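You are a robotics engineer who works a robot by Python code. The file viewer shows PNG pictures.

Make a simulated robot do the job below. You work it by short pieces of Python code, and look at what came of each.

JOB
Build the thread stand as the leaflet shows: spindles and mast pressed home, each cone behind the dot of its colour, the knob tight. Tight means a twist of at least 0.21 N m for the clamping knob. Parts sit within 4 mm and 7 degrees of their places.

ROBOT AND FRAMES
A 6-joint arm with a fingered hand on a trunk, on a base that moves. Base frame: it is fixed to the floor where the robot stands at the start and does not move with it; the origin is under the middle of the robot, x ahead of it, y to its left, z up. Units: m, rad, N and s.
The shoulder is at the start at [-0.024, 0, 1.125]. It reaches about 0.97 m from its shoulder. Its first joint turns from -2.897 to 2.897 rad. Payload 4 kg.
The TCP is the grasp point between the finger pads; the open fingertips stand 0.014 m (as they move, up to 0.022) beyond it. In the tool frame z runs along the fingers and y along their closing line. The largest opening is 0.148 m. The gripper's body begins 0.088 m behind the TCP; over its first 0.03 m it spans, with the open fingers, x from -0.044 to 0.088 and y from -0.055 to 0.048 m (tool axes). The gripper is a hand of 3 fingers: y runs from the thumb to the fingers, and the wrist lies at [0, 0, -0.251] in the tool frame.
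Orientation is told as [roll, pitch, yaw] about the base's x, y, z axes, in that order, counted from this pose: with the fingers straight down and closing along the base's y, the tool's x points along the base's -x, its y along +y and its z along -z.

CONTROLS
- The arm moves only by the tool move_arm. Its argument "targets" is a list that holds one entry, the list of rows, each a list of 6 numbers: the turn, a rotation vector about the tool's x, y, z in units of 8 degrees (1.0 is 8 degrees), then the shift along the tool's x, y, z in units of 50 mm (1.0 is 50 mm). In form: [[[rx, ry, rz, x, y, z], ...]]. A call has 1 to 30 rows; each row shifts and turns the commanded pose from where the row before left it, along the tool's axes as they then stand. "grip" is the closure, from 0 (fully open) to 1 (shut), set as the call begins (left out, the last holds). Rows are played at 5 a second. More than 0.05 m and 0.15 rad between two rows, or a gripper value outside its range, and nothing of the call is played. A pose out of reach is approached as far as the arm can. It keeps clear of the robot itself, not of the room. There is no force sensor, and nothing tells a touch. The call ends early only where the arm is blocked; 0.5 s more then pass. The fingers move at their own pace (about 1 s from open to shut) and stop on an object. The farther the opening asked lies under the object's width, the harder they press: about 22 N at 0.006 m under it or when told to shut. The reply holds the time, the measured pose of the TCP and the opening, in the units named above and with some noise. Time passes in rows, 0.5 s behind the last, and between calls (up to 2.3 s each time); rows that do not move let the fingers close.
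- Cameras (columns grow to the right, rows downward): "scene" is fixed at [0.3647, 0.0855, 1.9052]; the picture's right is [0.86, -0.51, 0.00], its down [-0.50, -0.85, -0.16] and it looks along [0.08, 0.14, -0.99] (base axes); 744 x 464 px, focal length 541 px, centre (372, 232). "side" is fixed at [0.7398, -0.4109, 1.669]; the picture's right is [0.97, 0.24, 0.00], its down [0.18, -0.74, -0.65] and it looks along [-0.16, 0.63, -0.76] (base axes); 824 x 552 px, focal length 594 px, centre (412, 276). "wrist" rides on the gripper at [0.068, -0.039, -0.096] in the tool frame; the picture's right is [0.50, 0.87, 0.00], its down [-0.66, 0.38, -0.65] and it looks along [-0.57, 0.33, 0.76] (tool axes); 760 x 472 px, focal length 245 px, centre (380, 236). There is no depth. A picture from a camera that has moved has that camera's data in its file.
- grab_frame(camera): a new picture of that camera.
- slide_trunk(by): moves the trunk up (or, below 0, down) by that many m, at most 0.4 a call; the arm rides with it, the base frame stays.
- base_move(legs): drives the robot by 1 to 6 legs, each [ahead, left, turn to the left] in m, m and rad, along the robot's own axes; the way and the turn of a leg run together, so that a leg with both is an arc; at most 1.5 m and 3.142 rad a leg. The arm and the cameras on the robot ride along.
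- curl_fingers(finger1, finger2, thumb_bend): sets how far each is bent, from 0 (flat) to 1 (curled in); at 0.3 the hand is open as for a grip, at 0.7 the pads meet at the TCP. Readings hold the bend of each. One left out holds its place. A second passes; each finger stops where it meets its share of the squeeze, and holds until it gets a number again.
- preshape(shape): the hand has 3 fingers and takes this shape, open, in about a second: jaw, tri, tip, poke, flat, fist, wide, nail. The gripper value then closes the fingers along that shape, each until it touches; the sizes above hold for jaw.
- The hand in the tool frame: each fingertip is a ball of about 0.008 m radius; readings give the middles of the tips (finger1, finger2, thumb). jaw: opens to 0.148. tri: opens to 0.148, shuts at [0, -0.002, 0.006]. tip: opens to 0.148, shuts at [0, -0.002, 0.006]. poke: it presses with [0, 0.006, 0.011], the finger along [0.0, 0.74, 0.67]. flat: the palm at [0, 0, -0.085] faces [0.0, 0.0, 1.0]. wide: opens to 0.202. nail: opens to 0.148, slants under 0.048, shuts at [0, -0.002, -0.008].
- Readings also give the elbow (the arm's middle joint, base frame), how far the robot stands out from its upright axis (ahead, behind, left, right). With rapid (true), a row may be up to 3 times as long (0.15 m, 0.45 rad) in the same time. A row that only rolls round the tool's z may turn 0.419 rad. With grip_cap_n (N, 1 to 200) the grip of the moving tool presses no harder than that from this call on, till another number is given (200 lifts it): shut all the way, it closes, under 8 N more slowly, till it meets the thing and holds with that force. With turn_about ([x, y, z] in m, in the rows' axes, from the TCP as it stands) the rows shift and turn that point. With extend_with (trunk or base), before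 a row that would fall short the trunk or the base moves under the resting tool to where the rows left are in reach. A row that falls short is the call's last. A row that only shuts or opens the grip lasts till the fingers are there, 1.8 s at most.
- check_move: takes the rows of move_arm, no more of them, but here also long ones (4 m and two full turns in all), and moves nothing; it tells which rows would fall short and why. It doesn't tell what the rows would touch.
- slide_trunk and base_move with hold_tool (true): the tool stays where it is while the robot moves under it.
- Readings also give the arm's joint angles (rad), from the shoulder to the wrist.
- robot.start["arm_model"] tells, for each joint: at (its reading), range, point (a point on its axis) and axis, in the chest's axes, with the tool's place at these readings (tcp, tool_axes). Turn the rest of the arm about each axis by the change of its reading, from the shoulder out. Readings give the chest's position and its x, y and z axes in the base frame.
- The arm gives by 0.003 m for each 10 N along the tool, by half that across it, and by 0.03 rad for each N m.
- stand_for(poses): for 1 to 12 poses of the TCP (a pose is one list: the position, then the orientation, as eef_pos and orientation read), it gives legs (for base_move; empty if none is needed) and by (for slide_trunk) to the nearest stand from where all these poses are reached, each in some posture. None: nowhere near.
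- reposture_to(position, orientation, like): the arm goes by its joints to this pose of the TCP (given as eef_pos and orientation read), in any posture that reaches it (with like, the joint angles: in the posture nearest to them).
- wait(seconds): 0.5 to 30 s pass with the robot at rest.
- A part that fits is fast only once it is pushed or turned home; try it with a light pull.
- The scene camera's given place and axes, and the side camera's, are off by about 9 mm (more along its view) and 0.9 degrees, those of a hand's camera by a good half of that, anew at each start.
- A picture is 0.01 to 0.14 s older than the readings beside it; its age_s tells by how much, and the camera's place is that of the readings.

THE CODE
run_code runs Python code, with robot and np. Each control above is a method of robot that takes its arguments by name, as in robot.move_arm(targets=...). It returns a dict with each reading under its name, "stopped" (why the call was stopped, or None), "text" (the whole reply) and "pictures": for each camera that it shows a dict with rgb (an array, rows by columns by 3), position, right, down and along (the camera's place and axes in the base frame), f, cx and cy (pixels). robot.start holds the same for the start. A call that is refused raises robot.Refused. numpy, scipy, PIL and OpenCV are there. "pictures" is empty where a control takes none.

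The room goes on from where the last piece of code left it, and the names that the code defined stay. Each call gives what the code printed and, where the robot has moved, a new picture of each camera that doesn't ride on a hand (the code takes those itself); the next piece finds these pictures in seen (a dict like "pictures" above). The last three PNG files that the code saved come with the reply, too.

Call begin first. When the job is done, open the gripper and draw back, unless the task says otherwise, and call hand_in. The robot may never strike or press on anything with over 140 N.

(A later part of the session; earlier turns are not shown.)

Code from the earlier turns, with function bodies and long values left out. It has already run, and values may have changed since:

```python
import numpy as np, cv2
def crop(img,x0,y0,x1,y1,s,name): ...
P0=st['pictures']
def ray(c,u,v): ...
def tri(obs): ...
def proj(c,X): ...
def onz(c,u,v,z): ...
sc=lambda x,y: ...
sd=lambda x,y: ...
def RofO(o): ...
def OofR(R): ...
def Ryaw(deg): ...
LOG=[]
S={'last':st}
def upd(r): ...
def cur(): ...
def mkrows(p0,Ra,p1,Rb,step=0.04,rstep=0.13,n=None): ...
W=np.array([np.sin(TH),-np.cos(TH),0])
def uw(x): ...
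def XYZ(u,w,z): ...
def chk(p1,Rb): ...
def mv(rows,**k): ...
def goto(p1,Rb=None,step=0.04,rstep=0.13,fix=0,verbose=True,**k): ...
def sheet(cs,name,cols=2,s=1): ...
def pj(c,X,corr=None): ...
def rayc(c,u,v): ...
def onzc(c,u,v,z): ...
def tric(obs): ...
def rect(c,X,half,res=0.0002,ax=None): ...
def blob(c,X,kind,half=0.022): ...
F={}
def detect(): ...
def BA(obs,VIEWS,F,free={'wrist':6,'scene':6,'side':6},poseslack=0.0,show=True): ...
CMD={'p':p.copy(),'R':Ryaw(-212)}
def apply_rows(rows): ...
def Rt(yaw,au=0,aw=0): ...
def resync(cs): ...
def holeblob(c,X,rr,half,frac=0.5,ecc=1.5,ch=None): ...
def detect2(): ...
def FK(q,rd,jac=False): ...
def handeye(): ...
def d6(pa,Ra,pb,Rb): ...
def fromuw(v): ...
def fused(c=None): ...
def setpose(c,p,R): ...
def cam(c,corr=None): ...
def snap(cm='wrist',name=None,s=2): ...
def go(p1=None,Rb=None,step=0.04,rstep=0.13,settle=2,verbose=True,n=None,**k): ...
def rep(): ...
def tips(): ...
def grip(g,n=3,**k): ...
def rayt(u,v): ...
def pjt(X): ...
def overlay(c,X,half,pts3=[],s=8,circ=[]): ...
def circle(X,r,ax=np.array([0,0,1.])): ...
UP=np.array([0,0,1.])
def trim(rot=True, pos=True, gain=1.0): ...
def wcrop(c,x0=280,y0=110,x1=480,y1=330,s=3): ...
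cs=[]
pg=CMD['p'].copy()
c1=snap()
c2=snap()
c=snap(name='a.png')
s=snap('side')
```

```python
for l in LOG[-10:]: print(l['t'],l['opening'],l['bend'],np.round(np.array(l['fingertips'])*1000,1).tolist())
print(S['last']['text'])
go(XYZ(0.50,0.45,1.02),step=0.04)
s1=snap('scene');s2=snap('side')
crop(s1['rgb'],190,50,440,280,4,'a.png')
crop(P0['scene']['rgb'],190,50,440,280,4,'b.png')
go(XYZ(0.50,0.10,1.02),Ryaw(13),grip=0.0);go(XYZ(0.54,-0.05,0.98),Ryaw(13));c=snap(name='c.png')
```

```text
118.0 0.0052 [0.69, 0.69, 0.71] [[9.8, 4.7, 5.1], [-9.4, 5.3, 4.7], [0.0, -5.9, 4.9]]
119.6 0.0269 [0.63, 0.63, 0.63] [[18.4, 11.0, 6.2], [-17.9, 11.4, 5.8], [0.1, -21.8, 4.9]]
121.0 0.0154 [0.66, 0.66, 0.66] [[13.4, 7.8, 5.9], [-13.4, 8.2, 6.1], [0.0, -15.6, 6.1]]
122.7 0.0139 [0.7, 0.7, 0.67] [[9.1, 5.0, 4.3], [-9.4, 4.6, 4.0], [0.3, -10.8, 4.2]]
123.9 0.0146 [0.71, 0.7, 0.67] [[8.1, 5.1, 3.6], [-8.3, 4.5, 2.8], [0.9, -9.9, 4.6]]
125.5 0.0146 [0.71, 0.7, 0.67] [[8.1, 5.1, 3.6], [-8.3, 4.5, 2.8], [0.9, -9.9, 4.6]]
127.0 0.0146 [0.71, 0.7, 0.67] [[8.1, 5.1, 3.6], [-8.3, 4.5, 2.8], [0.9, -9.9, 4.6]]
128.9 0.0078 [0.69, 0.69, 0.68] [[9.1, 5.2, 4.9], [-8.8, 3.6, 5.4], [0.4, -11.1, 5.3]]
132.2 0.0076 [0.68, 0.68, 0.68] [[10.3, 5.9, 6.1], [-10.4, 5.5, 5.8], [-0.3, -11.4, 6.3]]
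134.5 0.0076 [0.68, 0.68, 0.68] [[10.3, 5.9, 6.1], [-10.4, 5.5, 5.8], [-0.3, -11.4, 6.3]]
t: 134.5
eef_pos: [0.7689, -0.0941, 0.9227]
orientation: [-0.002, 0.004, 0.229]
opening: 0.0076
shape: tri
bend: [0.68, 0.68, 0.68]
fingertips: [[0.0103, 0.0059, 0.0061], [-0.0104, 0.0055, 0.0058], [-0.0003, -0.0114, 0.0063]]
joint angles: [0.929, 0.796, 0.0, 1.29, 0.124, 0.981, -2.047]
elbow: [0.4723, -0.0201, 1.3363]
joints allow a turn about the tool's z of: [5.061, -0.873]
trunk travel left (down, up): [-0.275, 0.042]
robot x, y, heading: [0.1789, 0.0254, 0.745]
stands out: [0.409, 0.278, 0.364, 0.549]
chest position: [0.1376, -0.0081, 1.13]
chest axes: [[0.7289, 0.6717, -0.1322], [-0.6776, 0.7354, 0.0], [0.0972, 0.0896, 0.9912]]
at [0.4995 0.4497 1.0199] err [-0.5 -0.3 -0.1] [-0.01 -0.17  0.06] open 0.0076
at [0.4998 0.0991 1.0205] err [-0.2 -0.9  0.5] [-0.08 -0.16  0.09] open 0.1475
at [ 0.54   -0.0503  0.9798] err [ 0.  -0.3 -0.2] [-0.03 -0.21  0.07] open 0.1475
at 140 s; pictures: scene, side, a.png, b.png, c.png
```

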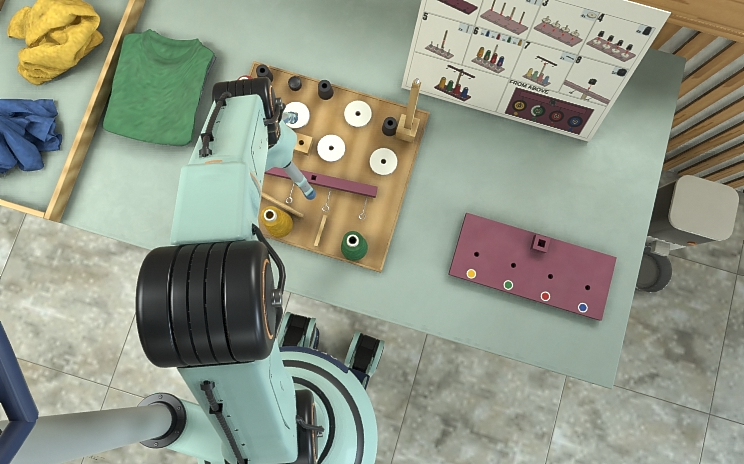

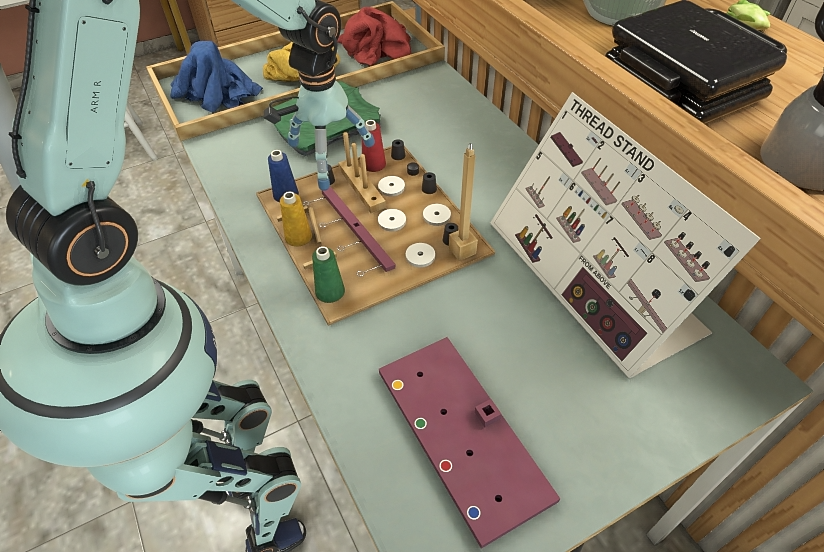

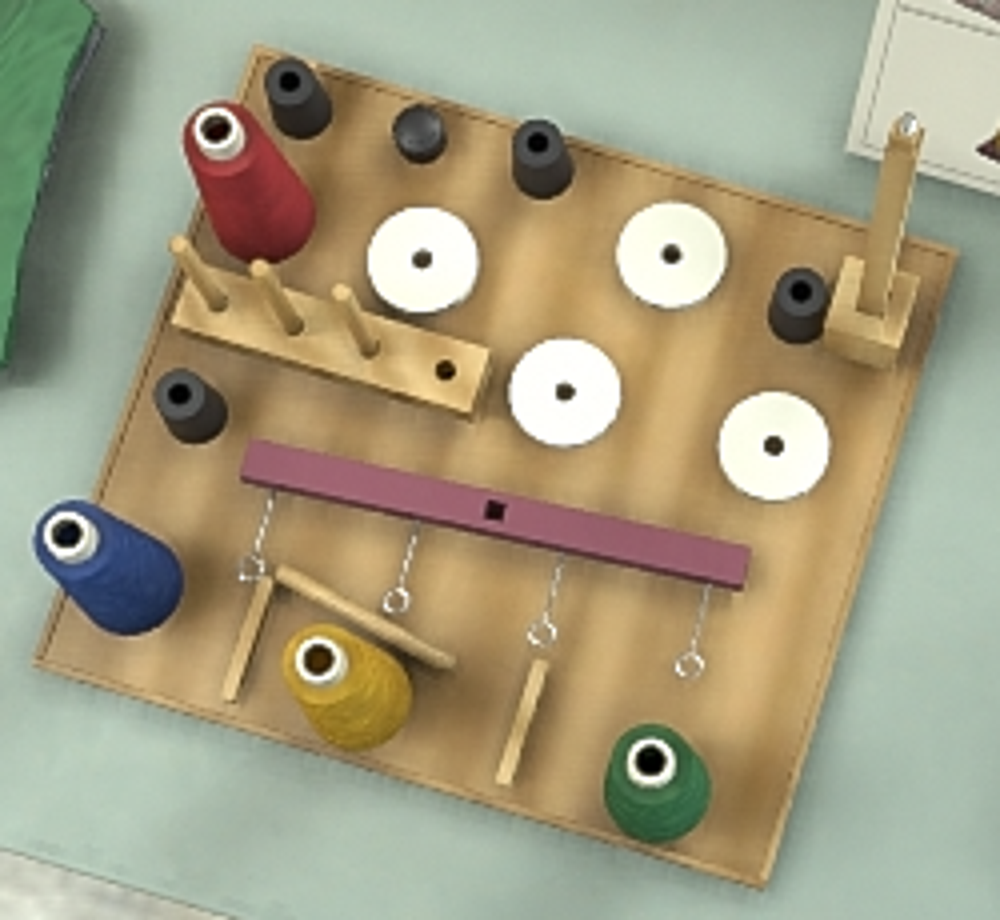

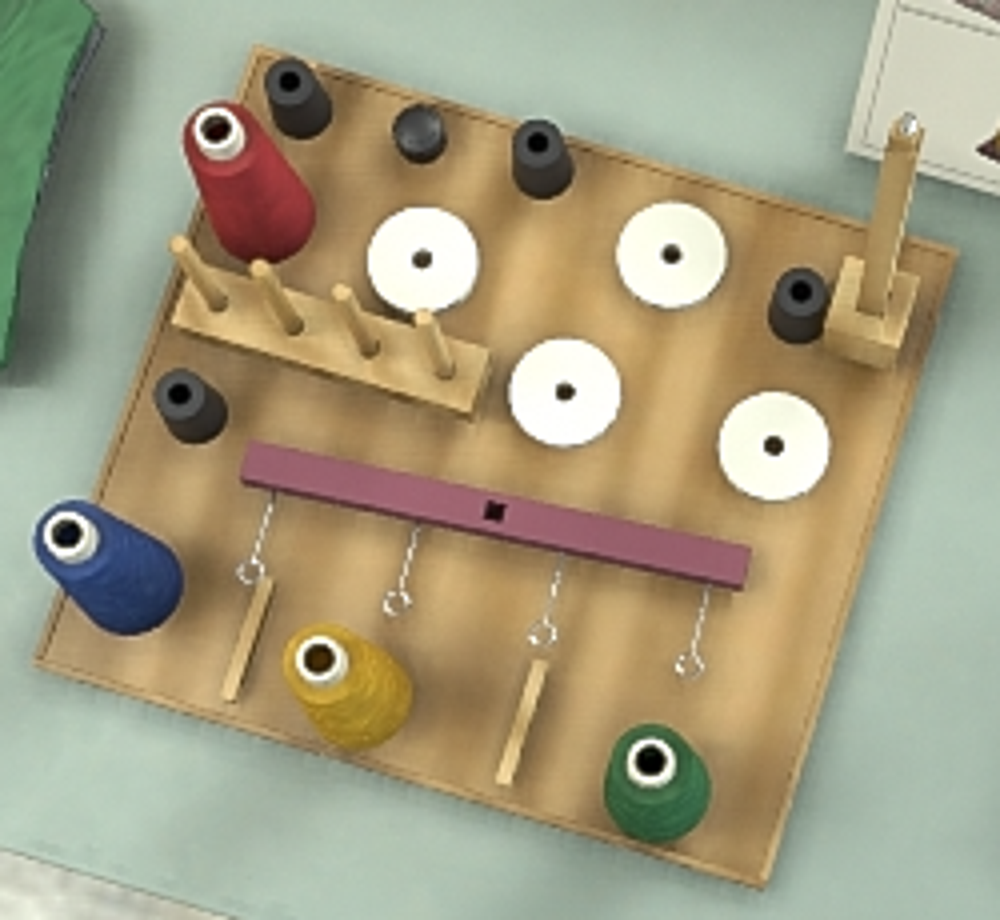

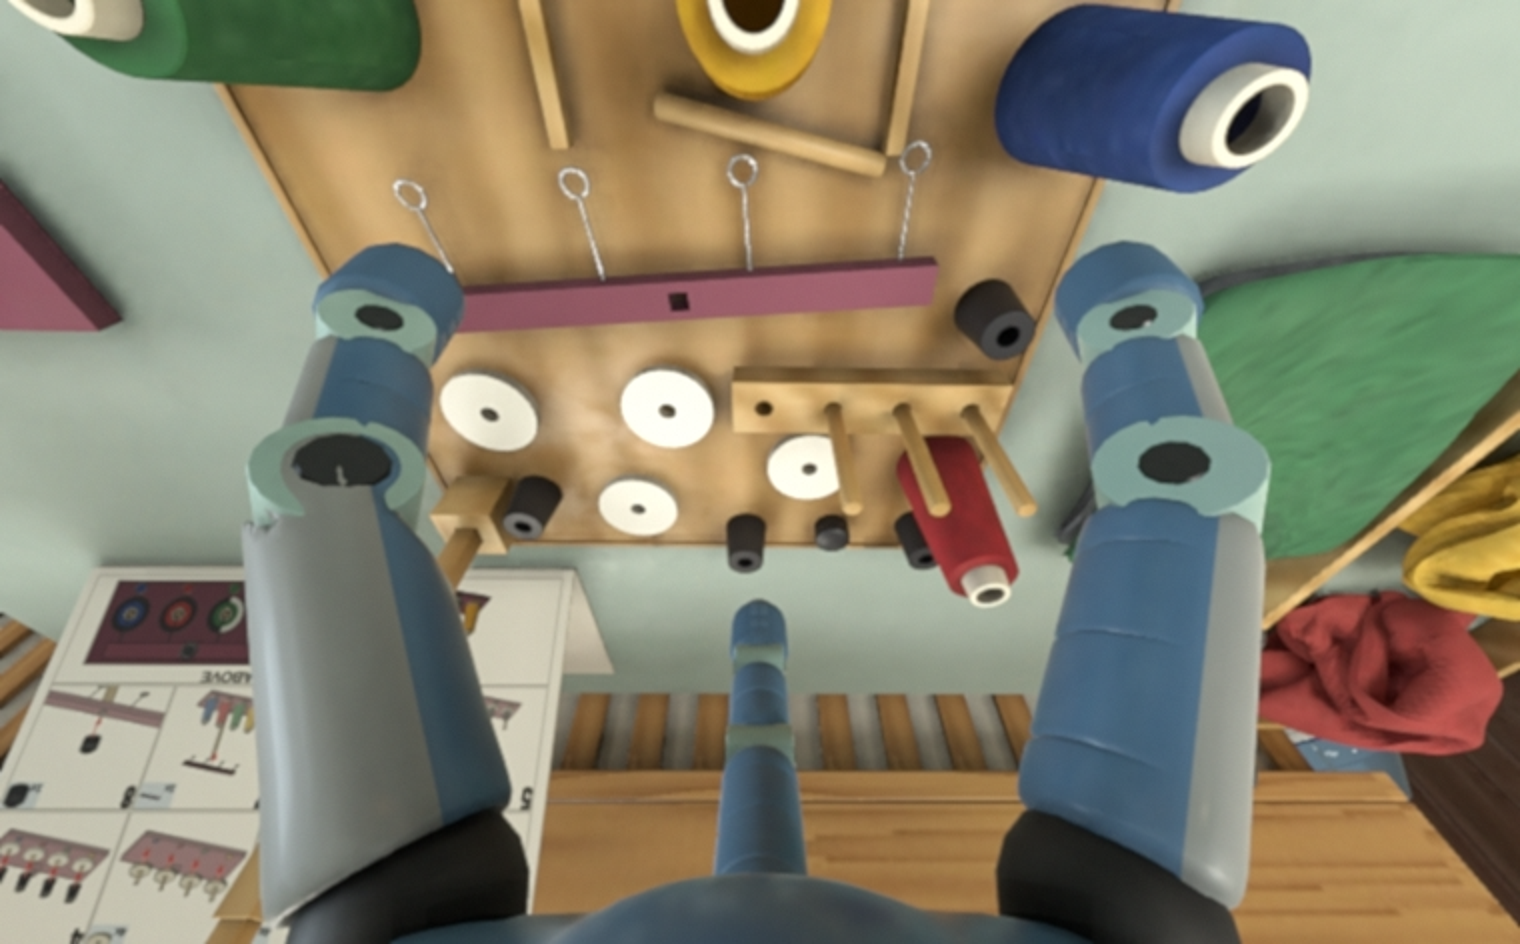

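```python
def curl(a,b=None,c=None,verbose=True):
    if b is None: b=c=a
    r=upd(robot.curl_fingers(finger1=float(a),finger2=float(b),thumb_bend=float(c)))
    if verbose: print('curl',a,b,c,'open',r['opening'],'bend',r['bend'],'tips',np.round(tips()*1000,1).tolist(),'r',np.round(np.hypot(tips()[:,0],tips()[:,1])*1000,1))
    return r
go(F['S3']+UP*0.06,Ryaw(-77))
cs=[]
for b in [0.5,0.6,0.64,0.66,0.67,0.68,0.685,0.69]:
    curl(b);cs.append(snap())
sheet([wcrop(c,300,130,460,300) for c in cs],'a.png',cols=4)
print(S['last']['text'])
```

```text
at [ 0.626  -0.0947  0.9731] err [ 0.5 -0.2  0.6] [-0.06 -0.01 -0.15] open 0.1475
curl 0.5 0.5 0.5 open 0.0872 bend [0.43, 0.41, 0.37] tips [[49.0, 28.3, 9.8], [-51.9, 29.5, 9.8], [1.0, -61.4, 9.3]] r [56.6 59.7 61.4]
curl 0.6 0.6 0.6 open 0.0314 bend [0.6, 0.6, 0.6] tips [[23.2, 14.0, 6.0], [-23.9, 14.3, 5.4], [-0.3, -27.2, 5.9]] r [27.1 27.9 27.2]
curl 0.64 0.64 0.64 open 0.018 bend [0.64, 0.64, 0.64] tips [[16.4, 9.1, 5.9], [-17.9, 9.8, 6.2], [0.9, -19.4, 5.7]] r [18.8 20.4 19.4]
curl 0.66 0.66 0.66 open 0.0115 bend [0.66, 0.66, 0.66] tips [[13.4, 7.4, 6.0], [-13.8, 8.0, 7.1], [-0.4, -14.8, 6.2]] r [15.3 16.  14.8]
curl 0.67 0.67 0.67 open 0.0077 bend [0.67, 0.67, 0.67] tips [[11.3, 7.0, 5.7], [-12.1, 7.5, 5.4], [-0.4, -12.5, 6.2]] r [13.3 14.2 12.5]
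curl 0.68 0.68 0.68 open 0.0053 bend [0.68, 0.68, 0.68] tips [[10.4, 6.2, 5.5], [-9.5, 6.3, 6.0], [-0.2, -10.3, 6.7]] r [12.1 11.4 10.3]
curl 0.685 0.685 0.685 open 0.0053 bend [0.68, 0.68, 0.68] tips [[10.4, 6.2, 5.5], [-9.5, 6.3, 6.0], [-0.2, -10.3, 6.7]] r [12.1 11.4 10.3]
curl 0.69 0.69 0.69 open 0.0023 bend [0.69, 0.69, 0.69] tips [[9.0, 5.1, 6.4], [-9.5, 4.7, 6.0], [-0.3, -9.7, 6.1]] r [10.3 10.6  9.7]
t: 151.0
eef_pos: [0.3939, 0.497, 0.9737]
orientation: [0.001, -0.002, -1.343]
opening: 0.0023
shape: fingers
bend: [0.69, 0.69, 0.69]
fingertips: [[0.009, 0.0051, 0.0064], [-0.0095, 0.0047, 0.006], [-0.0003, -0.0097, 0.0061]]
joint angles: [-0.391, 0.483, 0.0, 1.644, -0.066, 0.892, 0.948]
elbow: [0.2769, 0.2279, 1.413]
trunk travel left (down, up): [-0.275, 0.042]
robot x, y, heading: [0.1788, 0.0254, 0.745]
stands out: [0.532, 0.278, 0.364, 0.26]
chest position: [0.1376, -0.0081, 1.13]
chest axes: [[0.7289, 0.6717, -0.1322], [-0.6776, 0.7354, 0.0], [0.0972, 0.0896, 0.9912]]
at 151 s; pictures: scene, side, a.png
```

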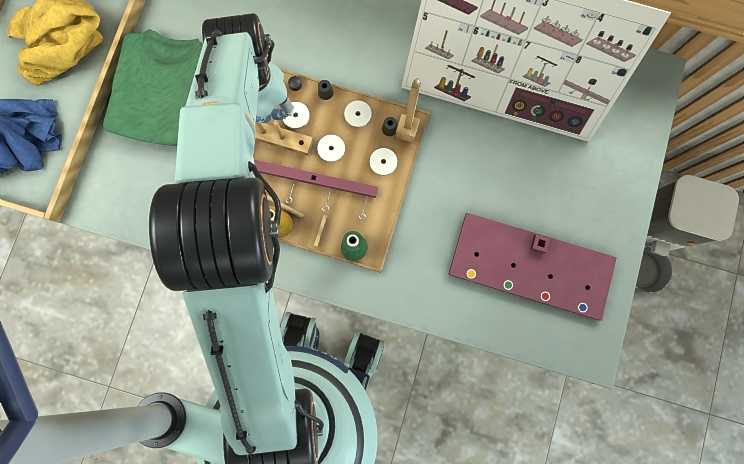

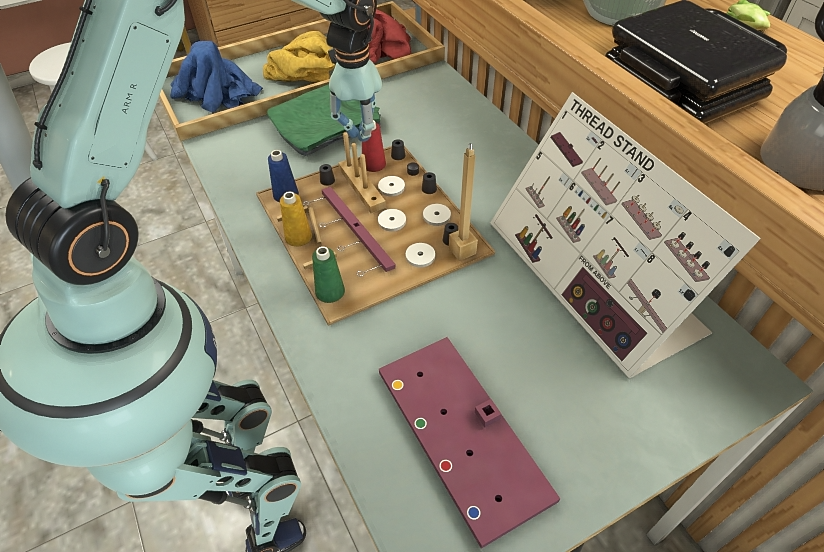

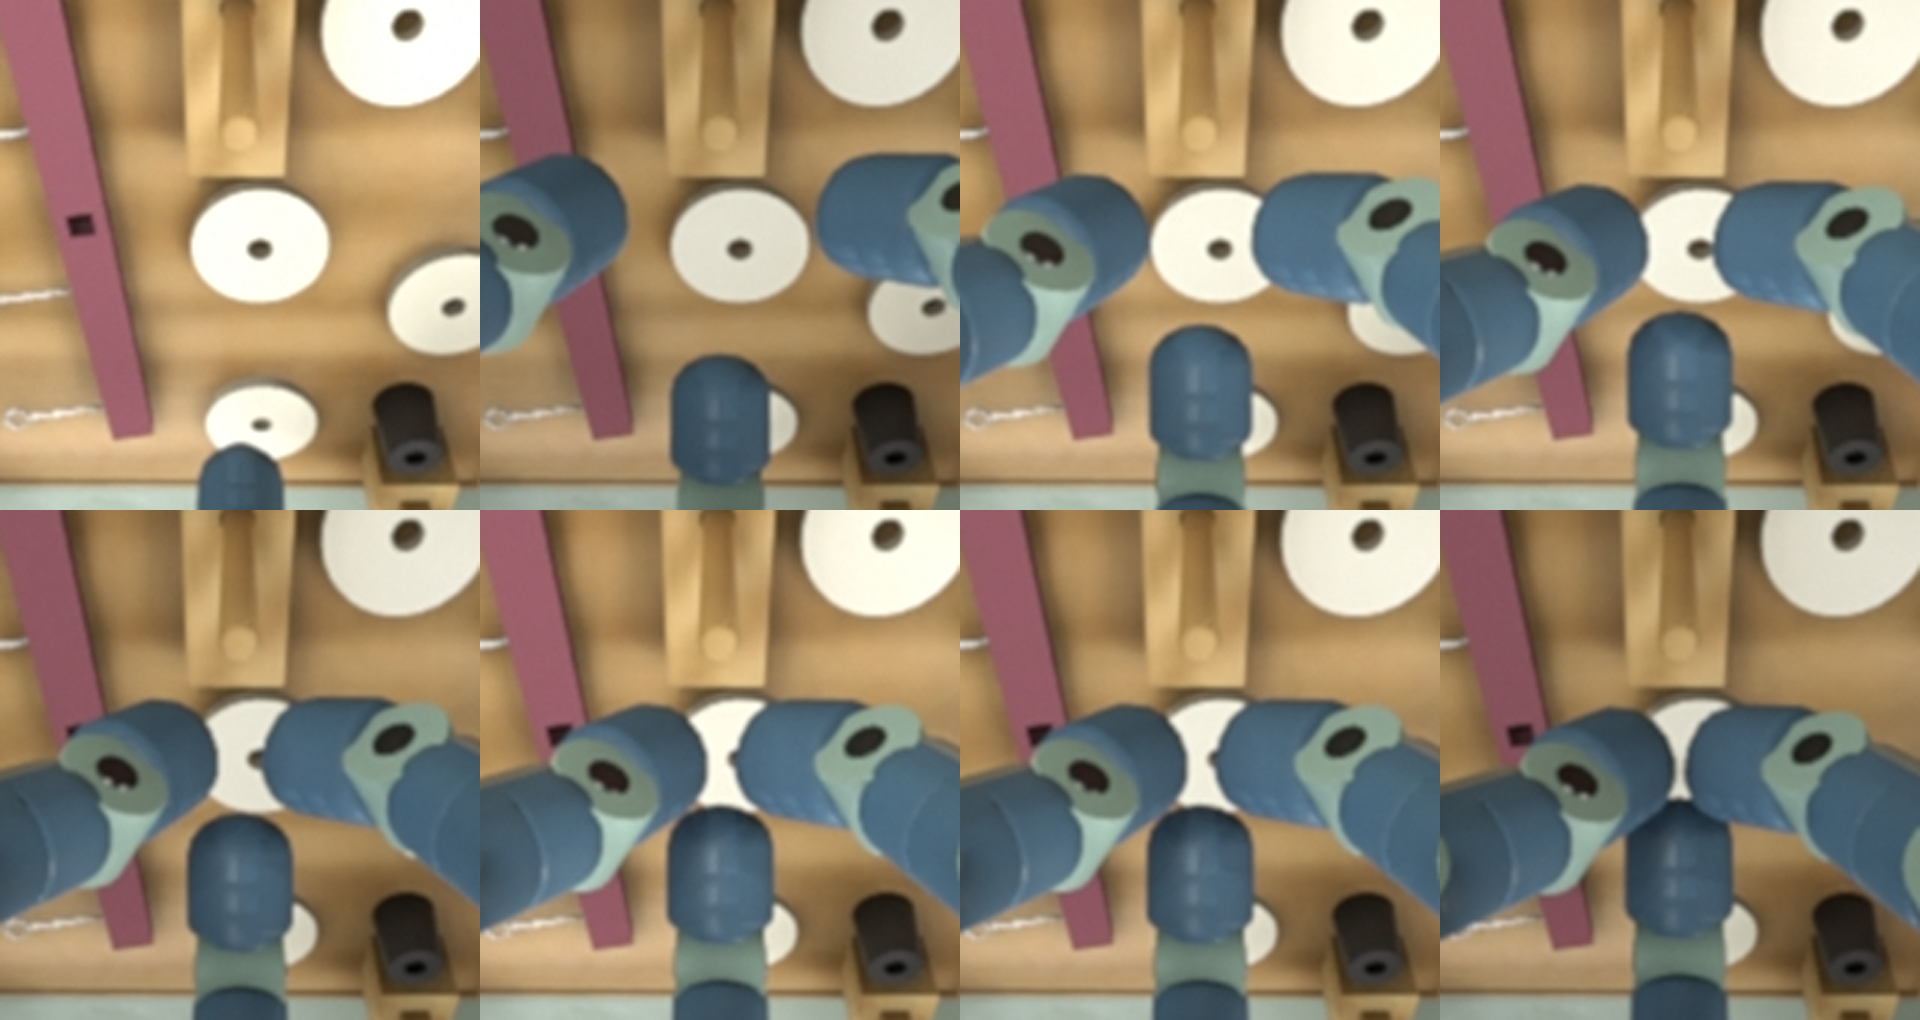

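```python
curl(0.62)
go(F['S3']-UP*0.02-W*0.0005,step=0.015)
cs=[snap()]
for b in [0.66,0.67,0.68,0.69]:
    curl(b);cs.append(snap())
go(CMD['p']+UP*0.006,step=0.003);cs.append(snap())
for i in range(2):
    upd(robot.wait(seconds=15));cs.append(snap());print(S['last']['bend'],np.round(tips()*1000,1).tolist())
sheet([wcrop(c,300,130,460,300) for c in cs],'a.png',cols=4)
```

```text
curl 0.62 0.62 0.62 open 0.024 bend [0.62, 0.62, 0.62] tips [[19.8, 11.8, 6.1], [-20.3, 10.8, 6.8], [0.9, -22.7, 5.8]] r [23.  23.  22.7]
at [ 0.6262 -0.0944  0.8925] err [0.7 0.6 0. ] [-0.07  0.08  0.04] open 0.0242
curl 0.66 0.66 0.66 open 0.0123 bend [0.66, 0.66, 0.66] tips [[13.3, 7.8, 5.5], [-12.9, 8.3, 6.2], [0.6, -16.1, 6.0]] r [15.4 15.3 16.1]
curl 0.67 0.67 0.67 open 0.0093 bend [0.67, 0.67, 0.67] tips [[11.9, 7.0, 5.9], [-11.8, 7.4, 6.2], [-0.2, -14.1, 6.6]] r [13.8 13.9 14.1]
curl 0.68 0.68 0.68 open 0.0068 bend [0.67, 0.68, 0.68] tips [[10.9, 4.9, 6.3], [-9.7, 5.0, 6.8], [-0.9, -12.6, 6.6]] r [12.  10.9 12.6]
curl 0.69 0.69 0.69 open 0.0039 bend [0.68, 0.69, 0.68] tips [[10.2, 5.6, 7.0], [-9.2, 5.9, 6.1], [-0.2, -9.7, 5.0]] r [11.6 10.9  9.7]
at [ 0.6256 -0.0958  0.8987] err [ 0.1 -0.8  0.2] [-0.07  0.12  0.09] open 0.0039
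[0.68, 0.69, 0.68] [[10.2, 5.6, 7.0], [-9.2, 5.9, 6.1], [-0.2, -9.7, 5.0]]
[0.68, 0.69, 0.68] [[10.2, 5.6, 7.0], [-9.2, 5.9, 6.1], [-0.2, -9.7, 5.0]]
at 189 s; pictures: scene, side, a.png
```

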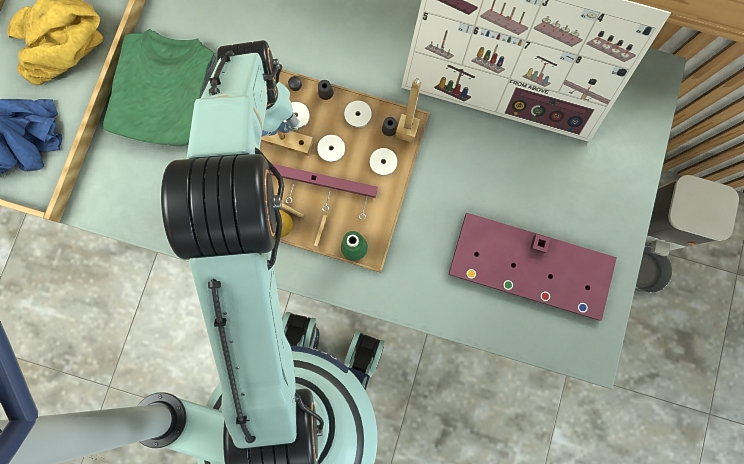

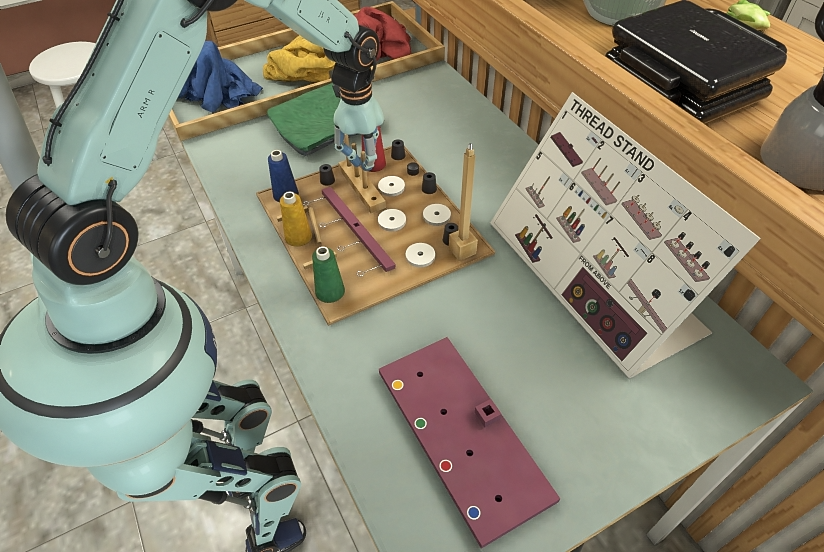

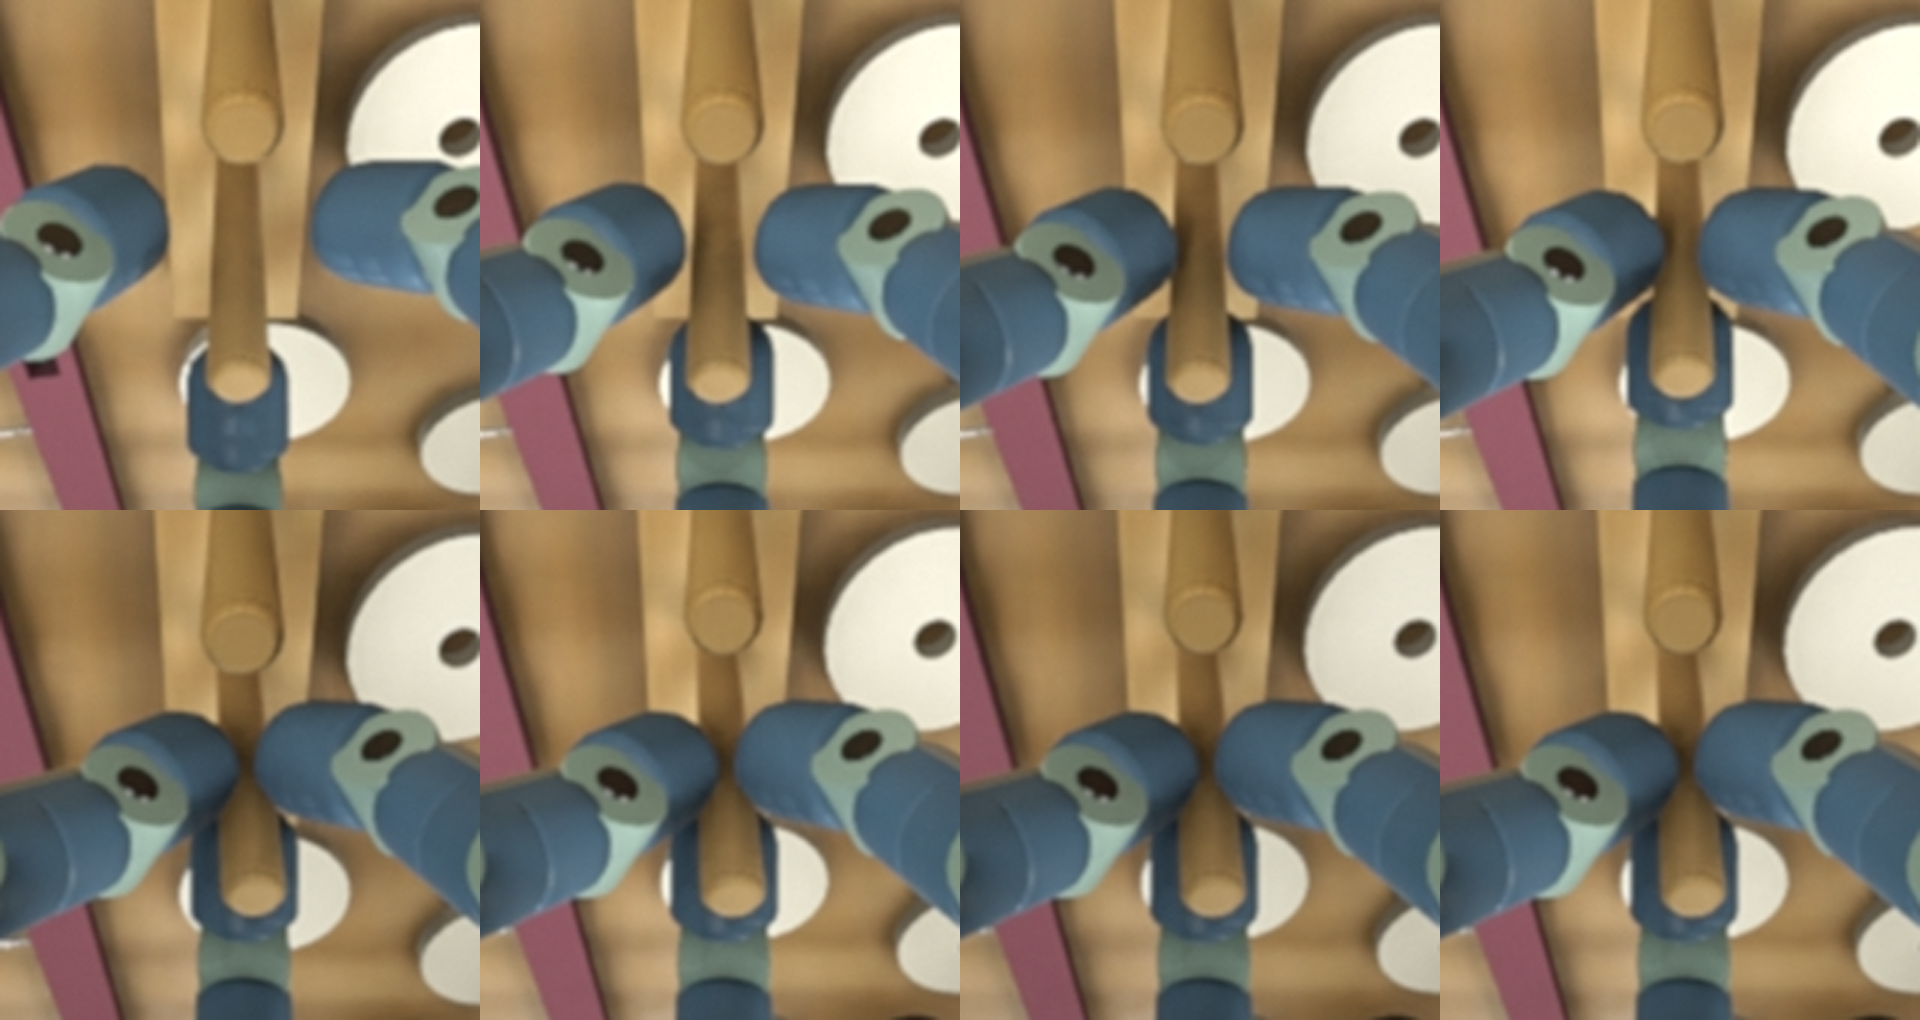

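```python
cs=[]
go(CMD['p']+UP*0.010,step=0.004);upd(robot.wait(seconds=8));cs.append(snap())
go(CMD['p']+UP*0.014,step=0.004);cs.append(snap())
for i in range(2):
    upd(robot.wait(seconds=10));cs.append(snap());print(S['last']['bend'],np.round(tips()*1000,1).tolist())
sheet([wcrop(c,300,130,460,300) for c in cs],'a.png',cols=4)
```

```text
at [ 0.6262 -0.0956  0.9082] err [ 0.7 -0.6 -0.3] [-0.08  0.08  0.03] open 0.0039
at [ 0.626  -0.0953  0.9223] err [ 0.5 -0.3 -0.2] [-0.06  0.11  0.04] open 0.0038
[0.68, 0.69, 0.68] [[10.2, 5.6, 7.0], [-9.2, 5.9, 6.1], [-0.1, -8.1, 4.8]]
[0.68, 0.69, 0.68] [[10.2, 5.6, 7.0], [-9.2, 5.9, 6.1], [-0.1, -8.1, 4.8]]
at 219 s; pictures: scene, side, a.png
```

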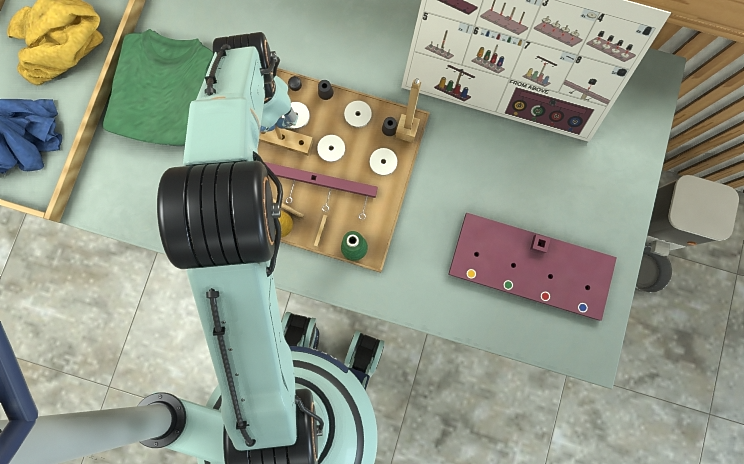

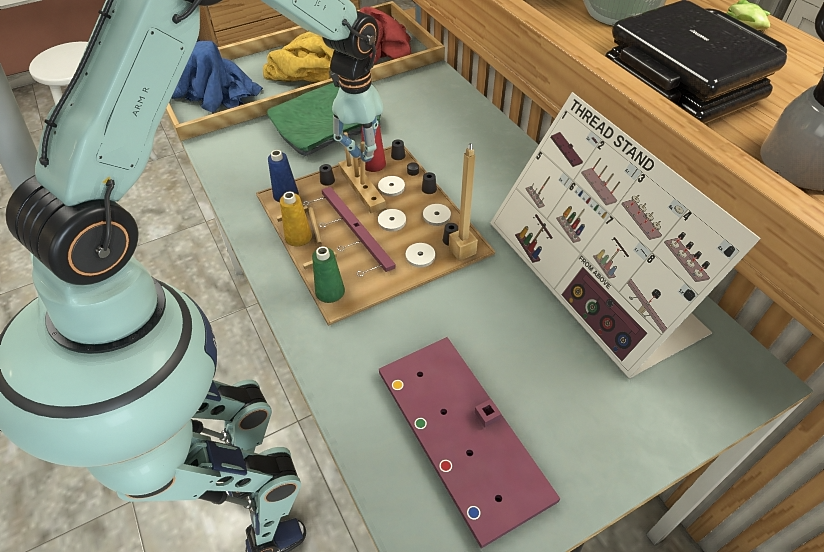

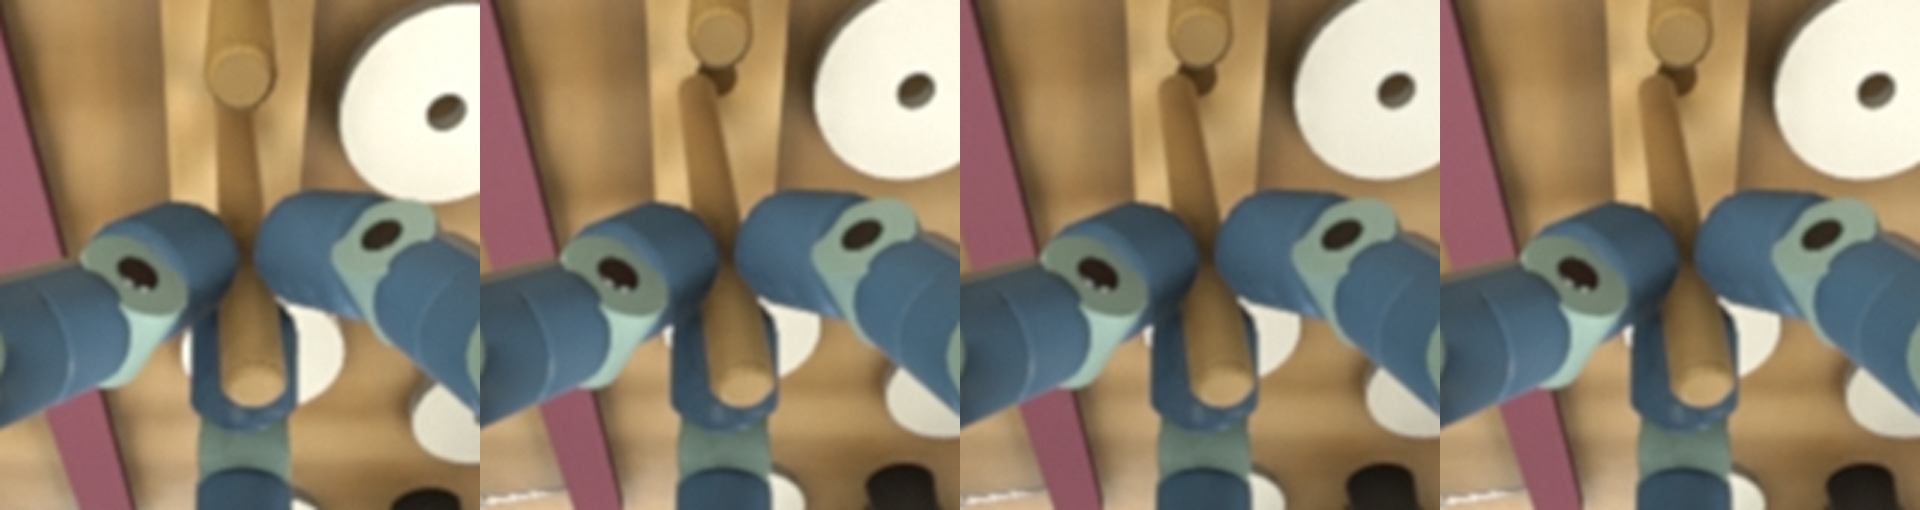

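```python
go(CMD['p']+UP*0.018,step=0.006)
go(XYZ(0.585,0.0,0.94),step=0.012);go(XYZ(0.58,0.28,0.94),step=0.02);c=snap()
print(S['last']['bend'],np.round(tips()*1000,1).tolist())
go(XYZ(0.50,0.40,0.94),Ryaw(-47),step=0.02,rstep=0.08,settle=4)
c=snap(name='a.png');s=snap('side')
sheet([overlay(c,CMD['p']-UP*0.03,70,[],s=6),overlay(s,CMD['p']-UP*0.03,70,[],s=6)],'b.png')
```

```text
at [ 0.6252 -0.0949  0.9401] err [-0.3  0.1 -0.4] [-0.1   0.09  0.09] open 0.0038
at [ 0.5845 -0.0002  0.9396] err [-0.5 -0.2 -0.4] [-0.08  0.06  0.12] open 0.0038
at [0.5794 0.2787 0.9401] err [-0.6 -1.3  0.1] [-0.04  0.    0.04] open 0.0021
[0.69, 0.69, 0.69] [[7.9, 5.1, 5.6], [-8.4, 4.6, 6.5], [-0.3, -10.9, 5.7]]
at [0.4997 0.3986 0.9395] err [-0.3 -1.4 -0.5] [ 0.1   0.1  -0.28] open 0.0021
at 229 s; pictures: scene, side, a.png, b.png
```

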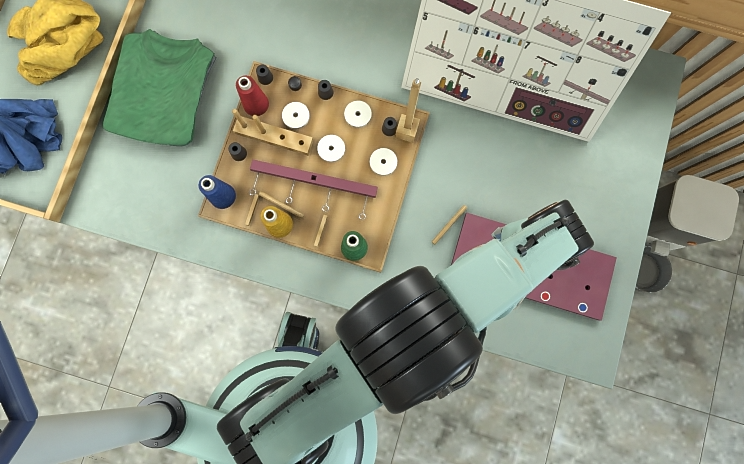

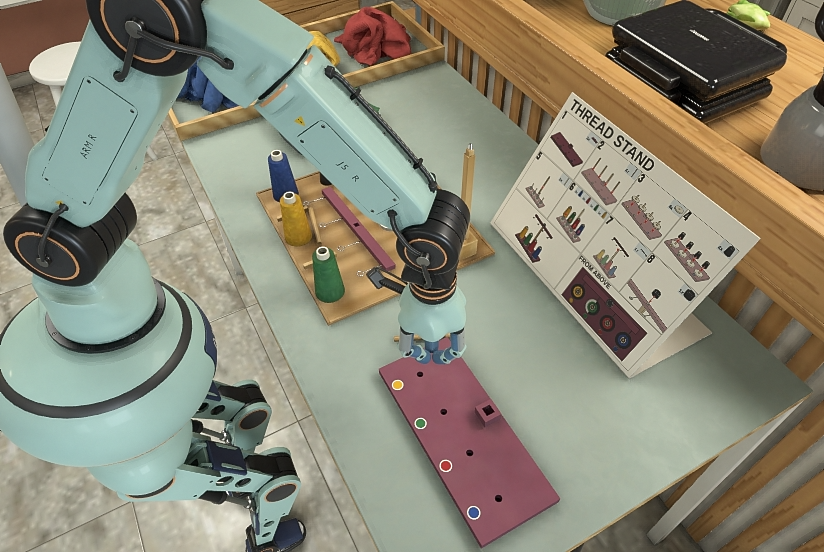

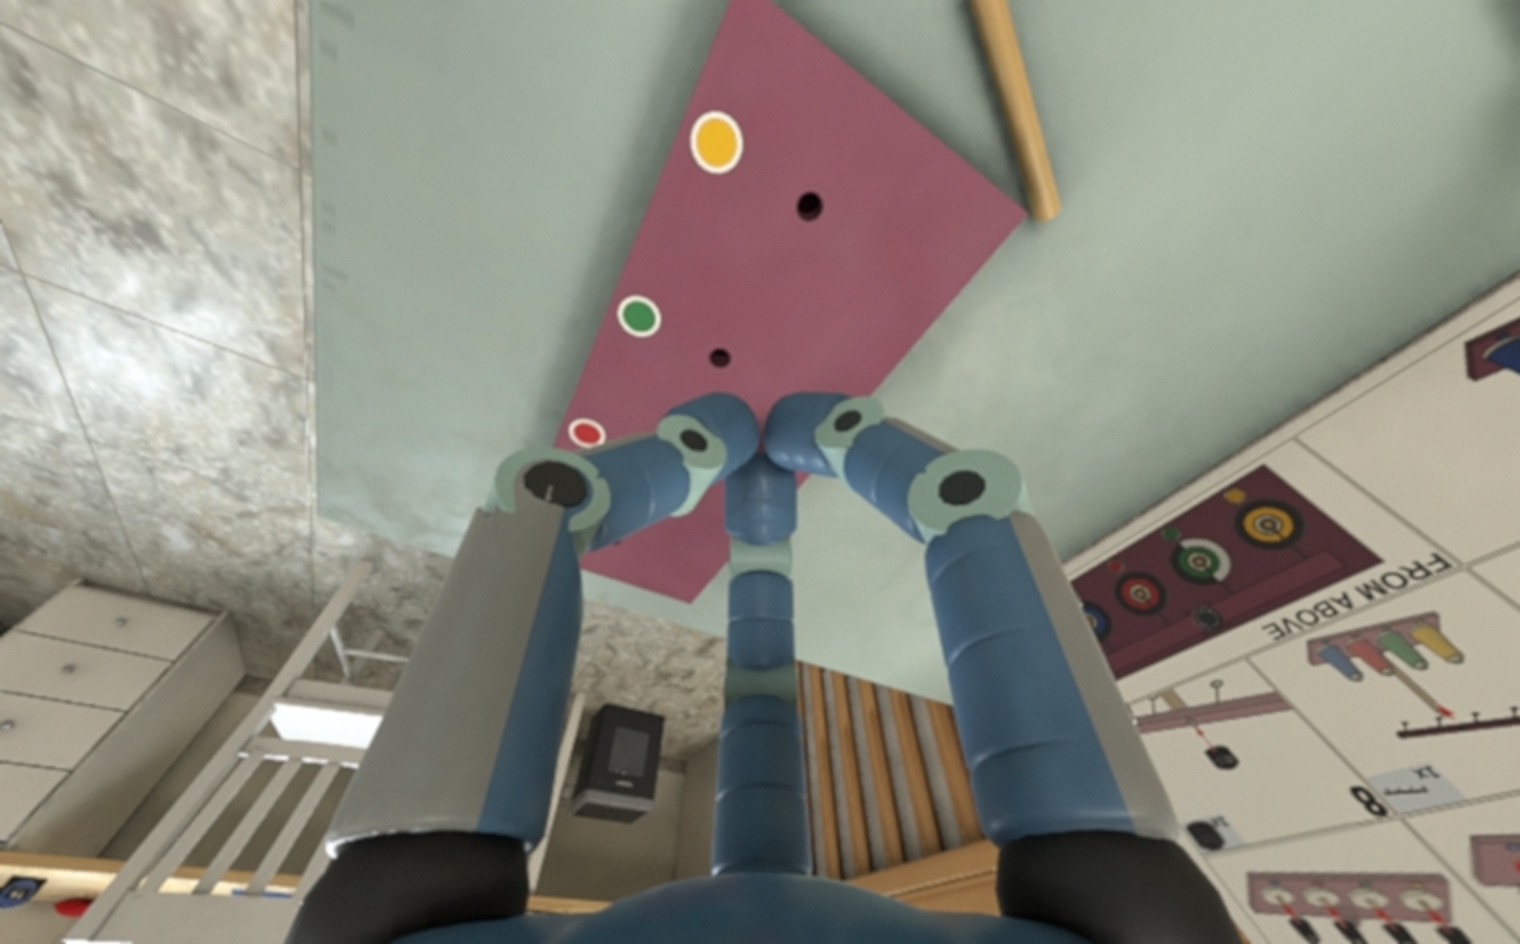

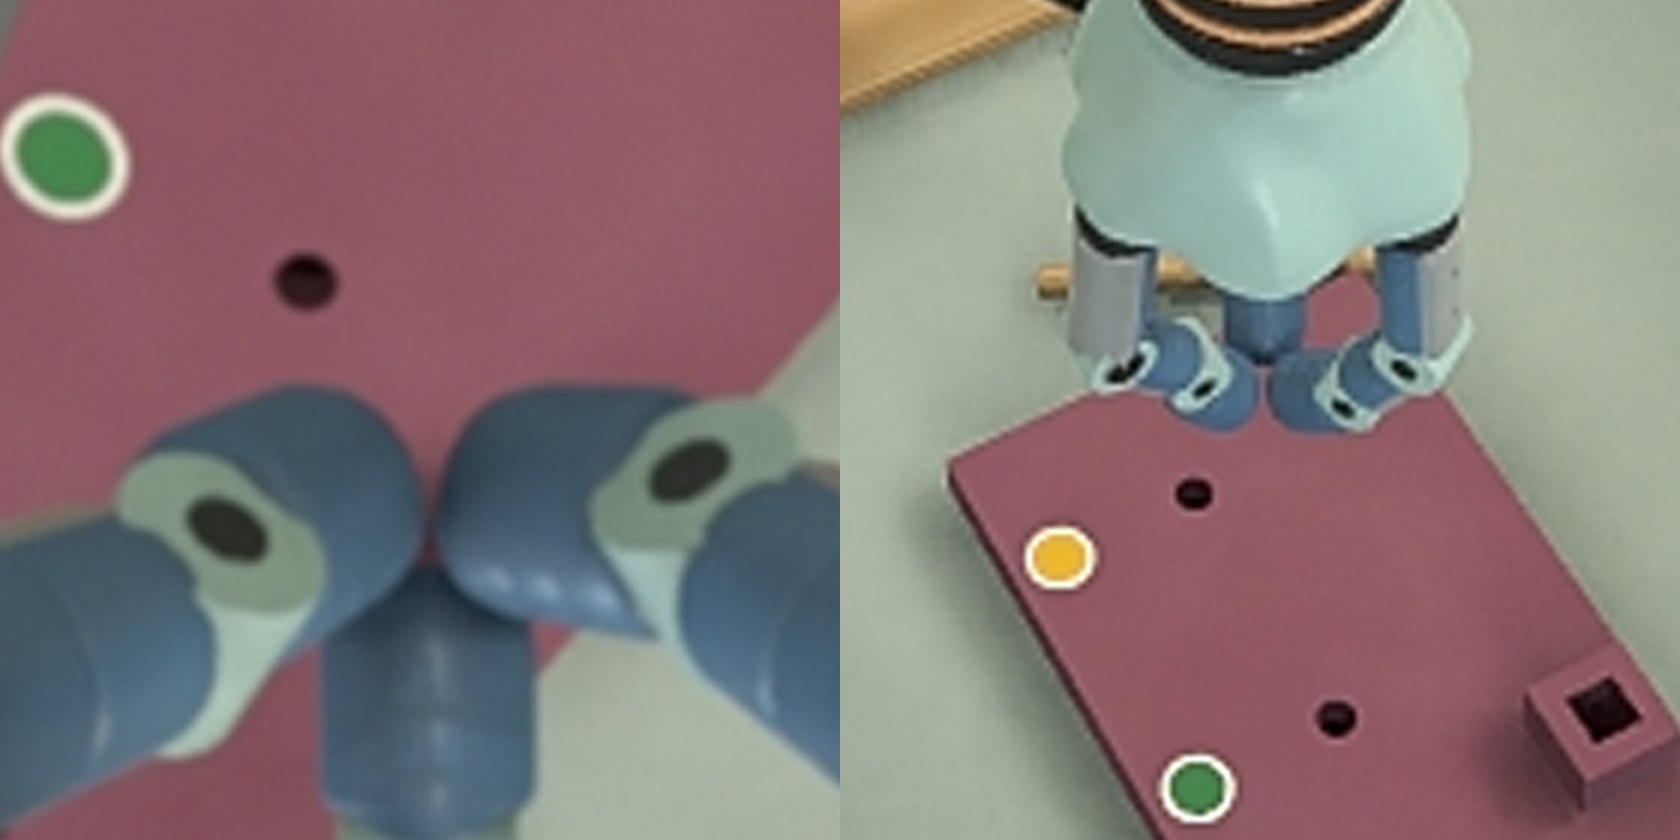

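```python
upd(robot.preshape(shape='jaw'))
go(XYZ(0.52,0.30,0.94),Ryaw(-47));go(XYZ(0.55,0.31,0.90),Ryaw(-12));c1=snap(name='a.png')
go(XYZ(0.55,0.33,0.90),Ryaw(-107));c2=snap(name='b.png')
```

```text
at [0.5197 0.2988 0.9402] err [-0.3 -1.2  0.2] [ 0.06  0.15 -0.3 ] open 0.1475
at [0.5502 0.3092 0.9   ] err [ 0.2 -0.8 -0. ] [0.01 0.06 0.03] open 0.1475
at [0.5504 0.3295 0.8997] err [ 0.4 -0.5 -0.3] [ 0.08 -0.08  0.09] open 0.1475
at 236 s; pictures: scene, side, a.png, b.png
```

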